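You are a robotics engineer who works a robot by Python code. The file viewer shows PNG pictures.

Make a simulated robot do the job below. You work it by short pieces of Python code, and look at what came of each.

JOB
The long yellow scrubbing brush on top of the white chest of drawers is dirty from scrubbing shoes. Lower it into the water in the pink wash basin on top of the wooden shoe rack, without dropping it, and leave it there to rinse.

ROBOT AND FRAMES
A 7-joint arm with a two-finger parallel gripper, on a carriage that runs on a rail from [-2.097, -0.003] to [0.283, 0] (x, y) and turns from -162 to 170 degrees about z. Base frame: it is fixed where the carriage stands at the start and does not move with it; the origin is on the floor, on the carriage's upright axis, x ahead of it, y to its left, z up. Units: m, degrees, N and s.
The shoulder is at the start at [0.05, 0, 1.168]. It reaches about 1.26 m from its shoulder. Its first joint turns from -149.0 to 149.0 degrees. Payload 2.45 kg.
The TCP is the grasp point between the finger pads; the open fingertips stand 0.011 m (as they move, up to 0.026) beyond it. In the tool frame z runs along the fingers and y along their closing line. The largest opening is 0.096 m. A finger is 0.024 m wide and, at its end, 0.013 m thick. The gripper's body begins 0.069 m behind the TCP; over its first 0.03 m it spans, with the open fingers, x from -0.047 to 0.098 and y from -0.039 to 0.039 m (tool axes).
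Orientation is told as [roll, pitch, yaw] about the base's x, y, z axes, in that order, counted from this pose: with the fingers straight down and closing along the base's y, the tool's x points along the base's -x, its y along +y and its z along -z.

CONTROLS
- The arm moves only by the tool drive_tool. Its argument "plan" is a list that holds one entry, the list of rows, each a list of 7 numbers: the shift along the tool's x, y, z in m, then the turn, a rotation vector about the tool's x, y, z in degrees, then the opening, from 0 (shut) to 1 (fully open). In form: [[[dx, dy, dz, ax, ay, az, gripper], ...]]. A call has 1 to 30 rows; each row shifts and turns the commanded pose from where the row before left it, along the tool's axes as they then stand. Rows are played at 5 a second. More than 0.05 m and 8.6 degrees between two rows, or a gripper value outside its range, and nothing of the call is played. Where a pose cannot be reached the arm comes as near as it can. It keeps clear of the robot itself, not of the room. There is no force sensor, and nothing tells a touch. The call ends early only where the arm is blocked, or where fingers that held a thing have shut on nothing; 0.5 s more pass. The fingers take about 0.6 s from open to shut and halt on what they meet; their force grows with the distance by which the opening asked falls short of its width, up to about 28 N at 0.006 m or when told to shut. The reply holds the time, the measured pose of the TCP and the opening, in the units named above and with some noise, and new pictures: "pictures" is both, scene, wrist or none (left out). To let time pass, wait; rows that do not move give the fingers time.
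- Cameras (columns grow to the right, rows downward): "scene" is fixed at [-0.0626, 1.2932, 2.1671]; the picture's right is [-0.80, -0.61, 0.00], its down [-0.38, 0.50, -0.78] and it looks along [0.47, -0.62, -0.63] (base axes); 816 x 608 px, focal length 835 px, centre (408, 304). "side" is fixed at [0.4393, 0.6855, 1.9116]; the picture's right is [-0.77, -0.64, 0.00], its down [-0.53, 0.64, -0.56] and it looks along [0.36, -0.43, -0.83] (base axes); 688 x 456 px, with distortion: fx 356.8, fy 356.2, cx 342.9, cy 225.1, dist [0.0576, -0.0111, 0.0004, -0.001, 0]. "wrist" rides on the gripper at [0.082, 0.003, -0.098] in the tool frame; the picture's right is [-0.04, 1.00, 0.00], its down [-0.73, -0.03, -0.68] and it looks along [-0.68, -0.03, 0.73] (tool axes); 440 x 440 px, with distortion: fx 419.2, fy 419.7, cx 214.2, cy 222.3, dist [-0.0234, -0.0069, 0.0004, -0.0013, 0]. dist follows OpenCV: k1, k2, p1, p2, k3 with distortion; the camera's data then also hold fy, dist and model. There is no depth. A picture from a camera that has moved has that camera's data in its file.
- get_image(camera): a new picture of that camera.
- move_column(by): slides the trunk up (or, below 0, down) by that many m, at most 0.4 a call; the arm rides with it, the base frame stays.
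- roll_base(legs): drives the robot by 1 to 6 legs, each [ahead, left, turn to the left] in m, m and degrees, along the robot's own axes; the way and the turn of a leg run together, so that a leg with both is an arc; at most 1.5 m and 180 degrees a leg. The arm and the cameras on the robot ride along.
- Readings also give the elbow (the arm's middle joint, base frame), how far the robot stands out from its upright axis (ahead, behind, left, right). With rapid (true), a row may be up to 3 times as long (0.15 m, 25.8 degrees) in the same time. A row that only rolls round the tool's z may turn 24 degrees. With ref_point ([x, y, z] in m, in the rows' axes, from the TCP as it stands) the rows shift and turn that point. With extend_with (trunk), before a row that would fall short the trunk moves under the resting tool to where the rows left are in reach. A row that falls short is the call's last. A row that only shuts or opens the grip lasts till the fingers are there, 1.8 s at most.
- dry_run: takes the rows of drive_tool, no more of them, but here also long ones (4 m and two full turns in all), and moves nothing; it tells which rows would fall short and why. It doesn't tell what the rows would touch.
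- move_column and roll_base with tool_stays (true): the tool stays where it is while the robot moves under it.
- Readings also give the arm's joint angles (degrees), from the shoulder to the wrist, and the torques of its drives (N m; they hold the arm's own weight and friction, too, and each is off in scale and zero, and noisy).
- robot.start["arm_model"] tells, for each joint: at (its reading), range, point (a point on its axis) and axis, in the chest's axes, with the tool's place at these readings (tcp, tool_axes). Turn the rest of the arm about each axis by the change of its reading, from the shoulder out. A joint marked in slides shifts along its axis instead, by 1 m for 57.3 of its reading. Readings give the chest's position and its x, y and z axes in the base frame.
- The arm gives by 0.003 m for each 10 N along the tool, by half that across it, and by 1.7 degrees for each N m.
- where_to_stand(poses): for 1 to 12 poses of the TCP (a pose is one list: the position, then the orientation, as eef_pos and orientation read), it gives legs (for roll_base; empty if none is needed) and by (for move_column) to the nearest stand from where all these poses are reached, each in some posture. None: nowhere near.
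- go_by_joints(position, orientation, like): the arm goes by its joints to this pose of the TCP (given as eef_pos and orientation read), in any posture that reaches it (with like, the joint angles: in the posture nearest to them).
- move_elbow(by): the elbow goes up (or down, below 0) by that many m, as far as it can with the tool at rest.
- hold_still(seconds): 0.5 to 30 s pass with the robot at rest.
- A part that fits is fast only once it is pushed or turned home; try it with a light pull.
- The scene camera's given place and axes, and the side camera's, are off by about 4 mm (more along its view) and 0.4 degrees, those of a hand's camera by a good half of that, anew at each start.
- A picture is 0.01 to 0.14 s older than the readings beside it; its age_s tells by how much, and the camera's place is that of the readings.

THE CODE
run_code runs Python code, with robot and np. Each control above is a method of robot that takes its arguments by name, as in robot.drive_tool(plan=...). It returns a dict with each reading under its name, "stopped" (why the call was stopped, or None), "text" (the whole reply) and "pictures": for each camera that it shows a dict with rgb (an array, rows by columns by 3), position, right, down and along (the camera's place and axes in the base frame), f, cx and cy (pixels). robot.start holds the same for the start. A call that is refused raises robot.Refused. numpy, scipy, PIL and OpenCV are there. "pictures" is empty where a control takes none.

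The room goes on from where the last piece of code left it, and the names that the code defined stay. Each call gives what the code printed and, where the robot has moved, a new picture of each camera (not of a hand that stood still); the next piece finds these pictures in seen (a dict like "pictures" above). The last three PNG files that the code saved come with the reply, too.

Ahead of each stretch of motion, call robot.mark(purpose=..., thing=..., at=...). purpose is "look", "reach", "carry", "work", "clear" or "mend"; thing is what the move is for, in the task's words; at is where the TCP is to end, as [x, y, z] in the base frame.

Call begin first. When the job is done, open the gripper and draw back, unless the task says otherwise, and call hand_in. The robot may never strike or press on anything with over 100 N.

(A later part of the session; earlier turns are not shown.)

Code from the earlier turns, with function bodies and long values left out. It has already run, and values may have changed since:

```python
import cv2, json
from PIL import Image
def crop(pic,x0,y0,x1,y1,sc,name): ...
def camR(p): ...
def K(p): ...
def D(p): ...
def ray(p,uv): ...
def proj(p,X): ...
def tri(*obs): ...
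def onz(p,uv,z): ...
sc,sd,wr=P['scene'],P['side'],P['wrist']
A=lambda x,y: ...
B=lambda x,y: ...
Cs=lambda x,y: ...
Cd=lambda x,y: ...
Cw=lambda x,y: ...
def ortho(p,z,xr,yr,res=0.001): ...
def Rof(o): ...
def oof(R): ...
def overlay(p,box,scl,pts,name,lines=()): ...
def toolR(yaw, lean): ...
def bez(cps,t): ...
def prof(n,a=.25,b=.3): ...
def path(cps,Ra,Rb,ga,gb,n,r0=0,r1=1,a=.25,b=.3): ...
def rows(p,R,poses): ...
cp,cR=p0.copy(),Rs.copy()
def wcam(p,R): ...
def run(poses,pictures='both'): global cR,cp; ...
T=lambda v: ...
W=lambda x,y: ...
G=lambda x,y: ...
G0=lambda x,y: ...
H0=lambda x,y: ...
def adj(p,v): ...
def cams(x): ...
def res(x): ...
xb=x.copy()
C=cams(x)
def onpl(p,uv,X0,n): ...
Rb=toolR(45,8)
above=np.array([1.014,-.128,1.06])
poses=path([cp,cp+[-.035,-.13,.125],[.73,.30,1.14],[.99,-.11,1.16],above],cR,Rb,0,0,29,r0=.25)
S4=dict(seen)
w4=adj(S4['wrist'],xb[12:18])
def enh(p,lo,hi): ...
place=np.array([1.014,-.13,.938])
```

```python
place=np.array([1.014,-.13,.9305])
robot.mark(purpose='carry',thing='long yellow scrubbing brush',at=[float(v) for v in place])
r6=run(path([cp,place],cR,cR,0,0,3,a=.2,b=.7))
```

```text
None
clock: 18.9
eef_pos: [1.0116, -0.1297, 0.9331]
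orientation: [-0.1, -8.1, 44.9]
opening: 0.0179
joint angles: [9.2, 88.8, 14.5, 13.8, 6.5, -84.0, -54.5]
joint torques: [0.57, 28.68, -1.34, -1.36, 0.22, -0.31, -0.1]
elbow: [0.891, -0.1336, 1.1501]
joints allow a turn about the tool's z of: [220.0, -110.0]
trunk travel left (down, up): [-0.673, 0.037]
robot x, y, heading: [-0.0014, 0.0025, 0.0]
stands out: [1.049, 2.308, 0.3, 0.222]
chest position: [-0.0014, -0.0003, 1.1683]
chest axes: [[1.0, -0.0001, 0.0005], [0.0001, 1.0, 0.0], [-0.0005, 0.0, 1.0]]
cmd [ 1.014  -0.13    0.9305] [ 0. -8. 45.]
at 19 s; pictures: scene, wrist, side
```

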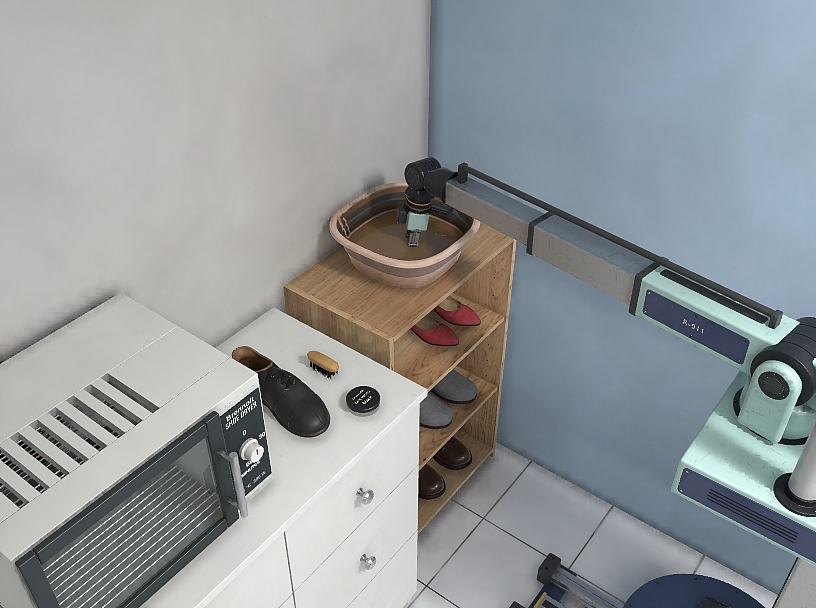

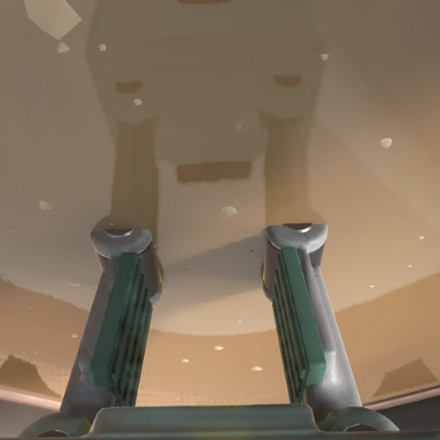

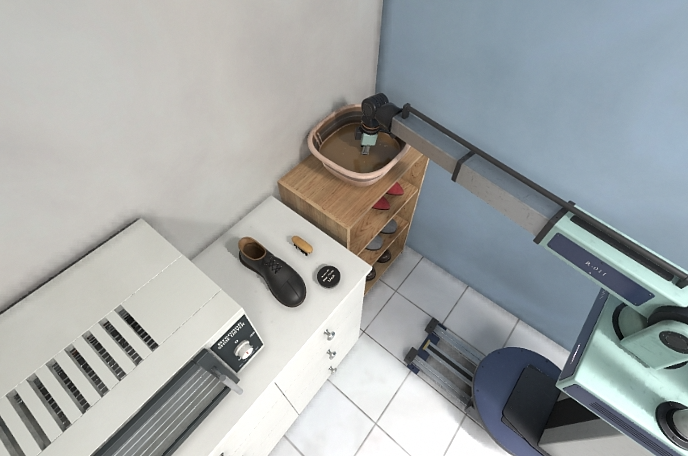

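```python
end=np.array([.90,-.13,1.17])
robot.mark(purpose='clear',thing='long yellow scrubbing brush',at=[float(v) for v in end])
q=cp+[0,0,.002]
poses=[(q,cR,.3),(q,cR,.5),(q,cR,.7)]+path([q,q+[0,0,.13],[.99,-.13,1.13],end],cR,cR,.7,1.,15,a=.45,b=.3)
print(np.array([np.r_[a,a+Q@[.1,0,-.08]] for a,Q,g in poses]))
r7=run(poses)
```

```text
[[ 1.014  -0.13    0.9325  0.9361 -0.2079  0.9978]
 [ 1.014  -0.13    0.9325  0.9361 -0.2079  0.9978]
 [ 1.014  -0.13    0.9325  0.9361 -0.2079  0.9978]
 [ 1.014  -0.13    0.9355  0.9361 -0.2079  1.0008]
 [ 1.0139 -0.13    0.9443  0.936  -0.2079  1.0096]
 [ 1.0136 -0.13    0.9585  0.9357 -0.2079  1.0239]
 [ 1.0129 -0.13    0.9773  0.935  -0.2079  1.0426]
 [ 1.0112 -0.13    0.9997  0.9333 -0.2079  1.065 ]
 [ 1.008  -0.13    1.0242  0.9301 -0.2079  1.0895]
 [ 1.0029 -0.13    1.0495  0.925  -0.2079  1.1148]
 [ 0.9952 -0.13    1.0742  0.9173 -0.2079  1.1395]
 [ 0.9844 -0.13    1.0976  0.9065 -0.2079  1.1629]
 [ 0.97   -0.13    1.1191  0.8921 -0.2079  1.1844]
 [ 0.9521 -0.13    1.1377  0.8742 -0.2079  1.203 ]
 [ 0.9327 -0.13    1.1524  0.8548 -0.2079  1.2177]
 [ 0.9157 -0.13    1.1624  0.8378 -0.2079  1.2277]
 [ 0.9041 -0.13    1.1681  0.8262 -0.2079  1.2334]
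 [ 0.9    -0.13    1.17    0.8221 -0.2079  1.2353]]
None
clock: 23.5
eef_pos: [0.8988, -0.1284, 1.1693]
orientation: [0.2, -8.0, 44.8]
opening: 0.0935
joint angles: [10.3, 104.4, 12.1, 11.4, 6.8, -99.9, -53.7]
joint torques: [1.12, 31.84, 9.29, 4.58, 0.34, -0.08, -0.05]
elbow: [0.7834, -0.1313, 1.3597]
joints allow a turn about the tool's z of: [220.0, -110.0]
trunk travel left (down, up): [-0.673, 0.037]
robot x, y, heading: [-0.0014, 0.0025, 0.0]
stands out: [0.951, 2.308, 0.3, 0.22]
chest position: [-0.0009, -0.0003, 1.1681]
chest axes: [[1.0, 0.0, 0.0001], [0.0, 1.0, 0.0], [-0.0001, 0.0, 1.0]]
cmd [ 0.9  -0.13  1.17] [ 0. -8. 45.]
at 24 s; pictures: scene, wrist, side
```

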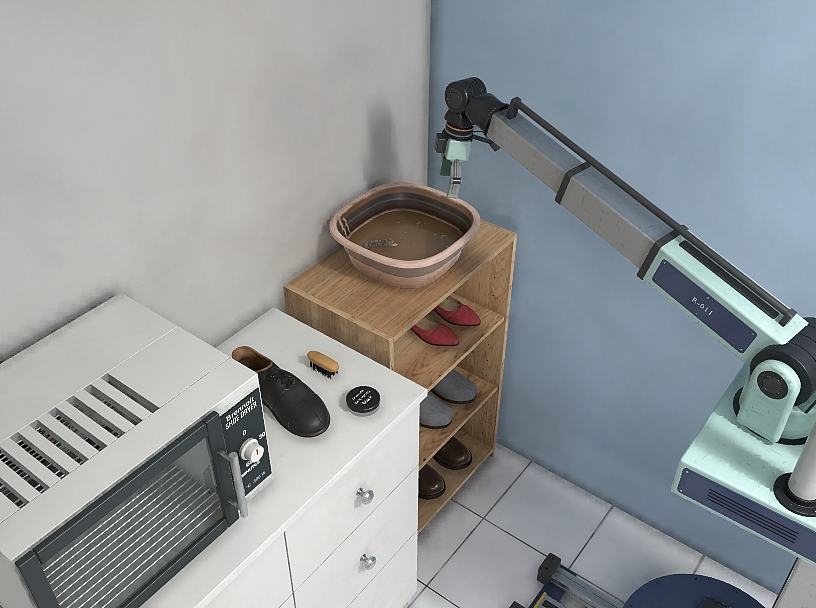

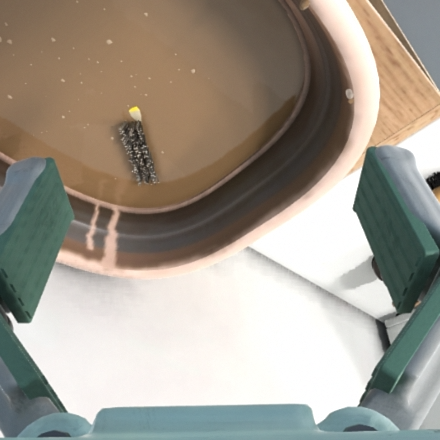

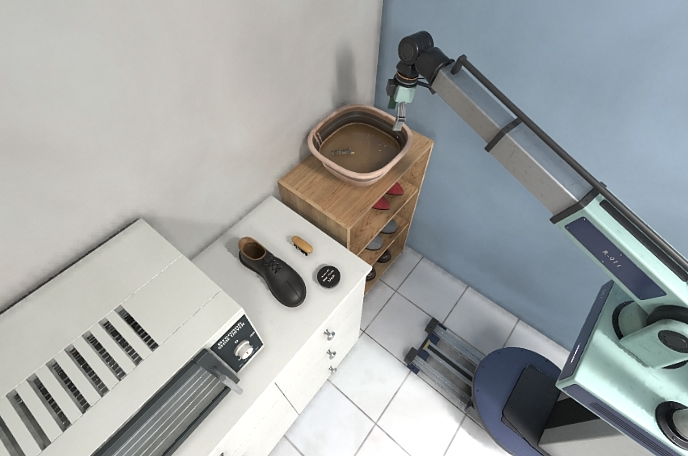

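```python
import time
S7=dict(seen)
time.sleep(2)
a=robot.get_image(camera='scene');b=robot.get_image(camera='wrist');print(b.get('clock'))
n=a['pictures']['scene'];w=b['pictures']['wrist']
d=np.abs(cv2.GaussianBlur(np.asarray(n['rgb']).astype(float),(0,0),1)-cv2.GaussianBlur(np.asarray(sc['rgb']).astype(float),(0,0),1))
Image.fromarray(np.clip(d*4,0,255).astype(np.uint8)).save('a.png')
Image.fromarray(np.hstack([np.asarray(p['rgb'])[0:260,20:280] for p in (S7['wrist'],w)]).astype(np.uint8)).resize((1560,780),Image.BICUBIC).save('b.png')
crop(n,310,165,500,305,5,'c.png')
```

```text
None
at 24 s; pictures: a.png, b.png, c.png
```

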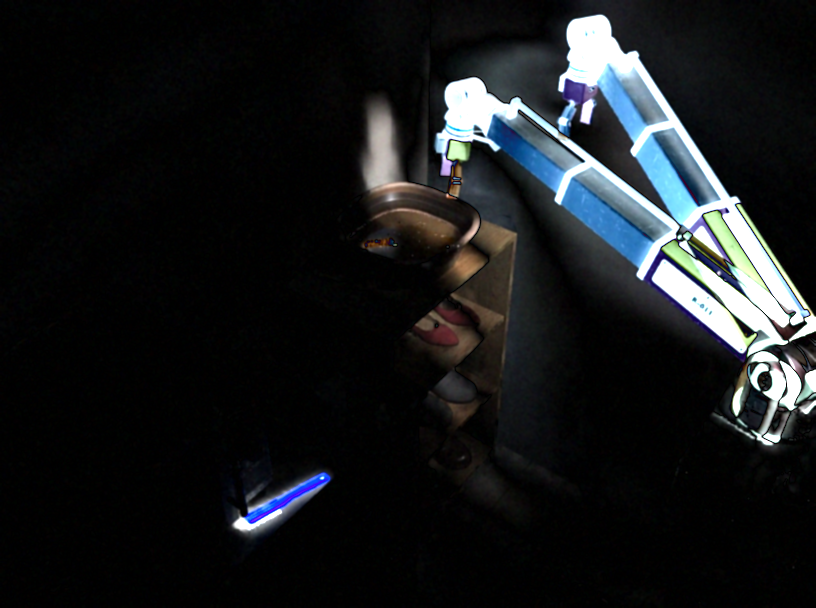

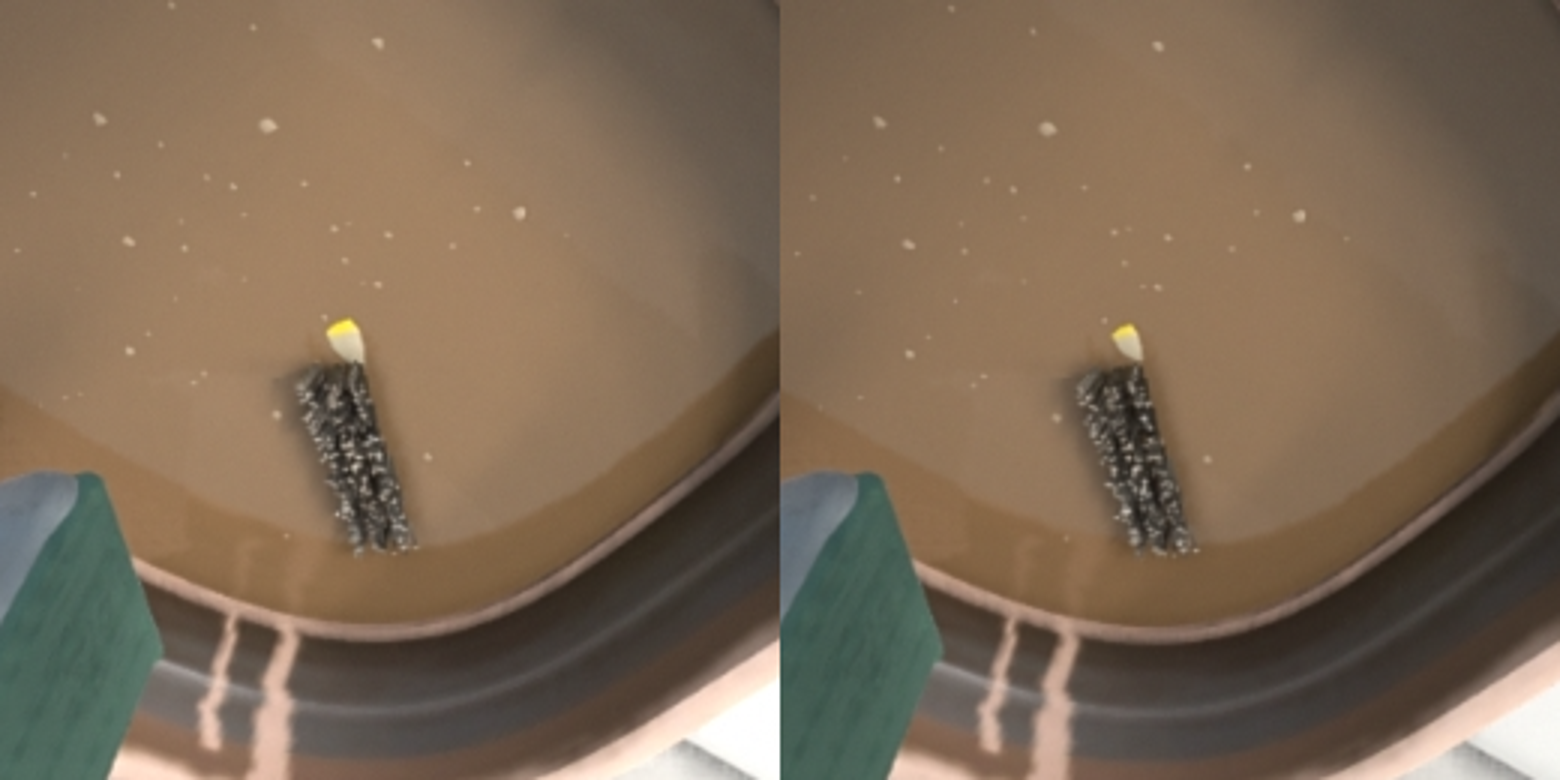

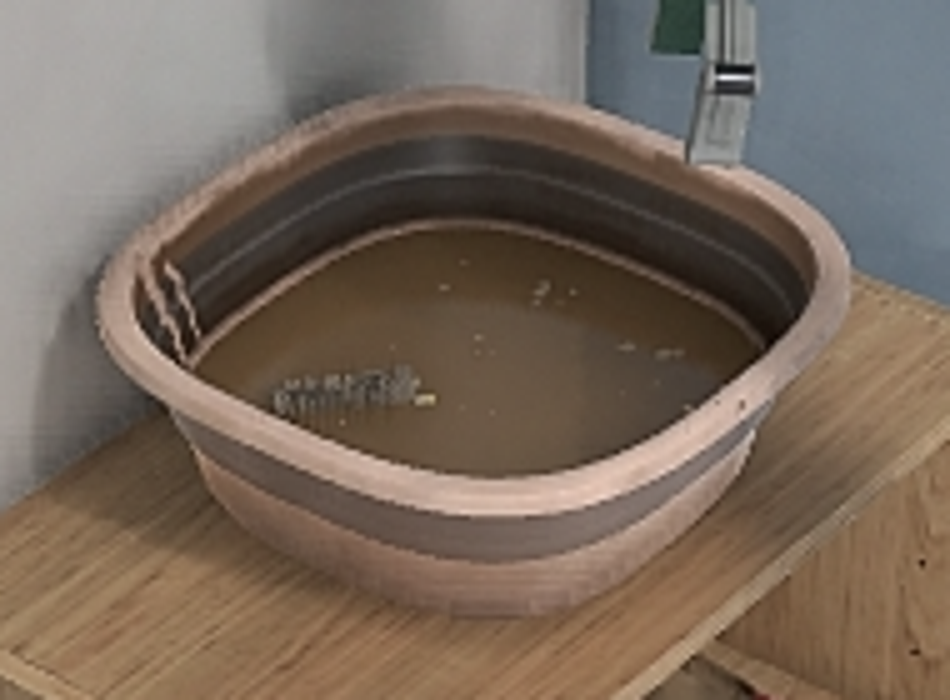

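Request:
hand_in()

```text
Handed in.
```

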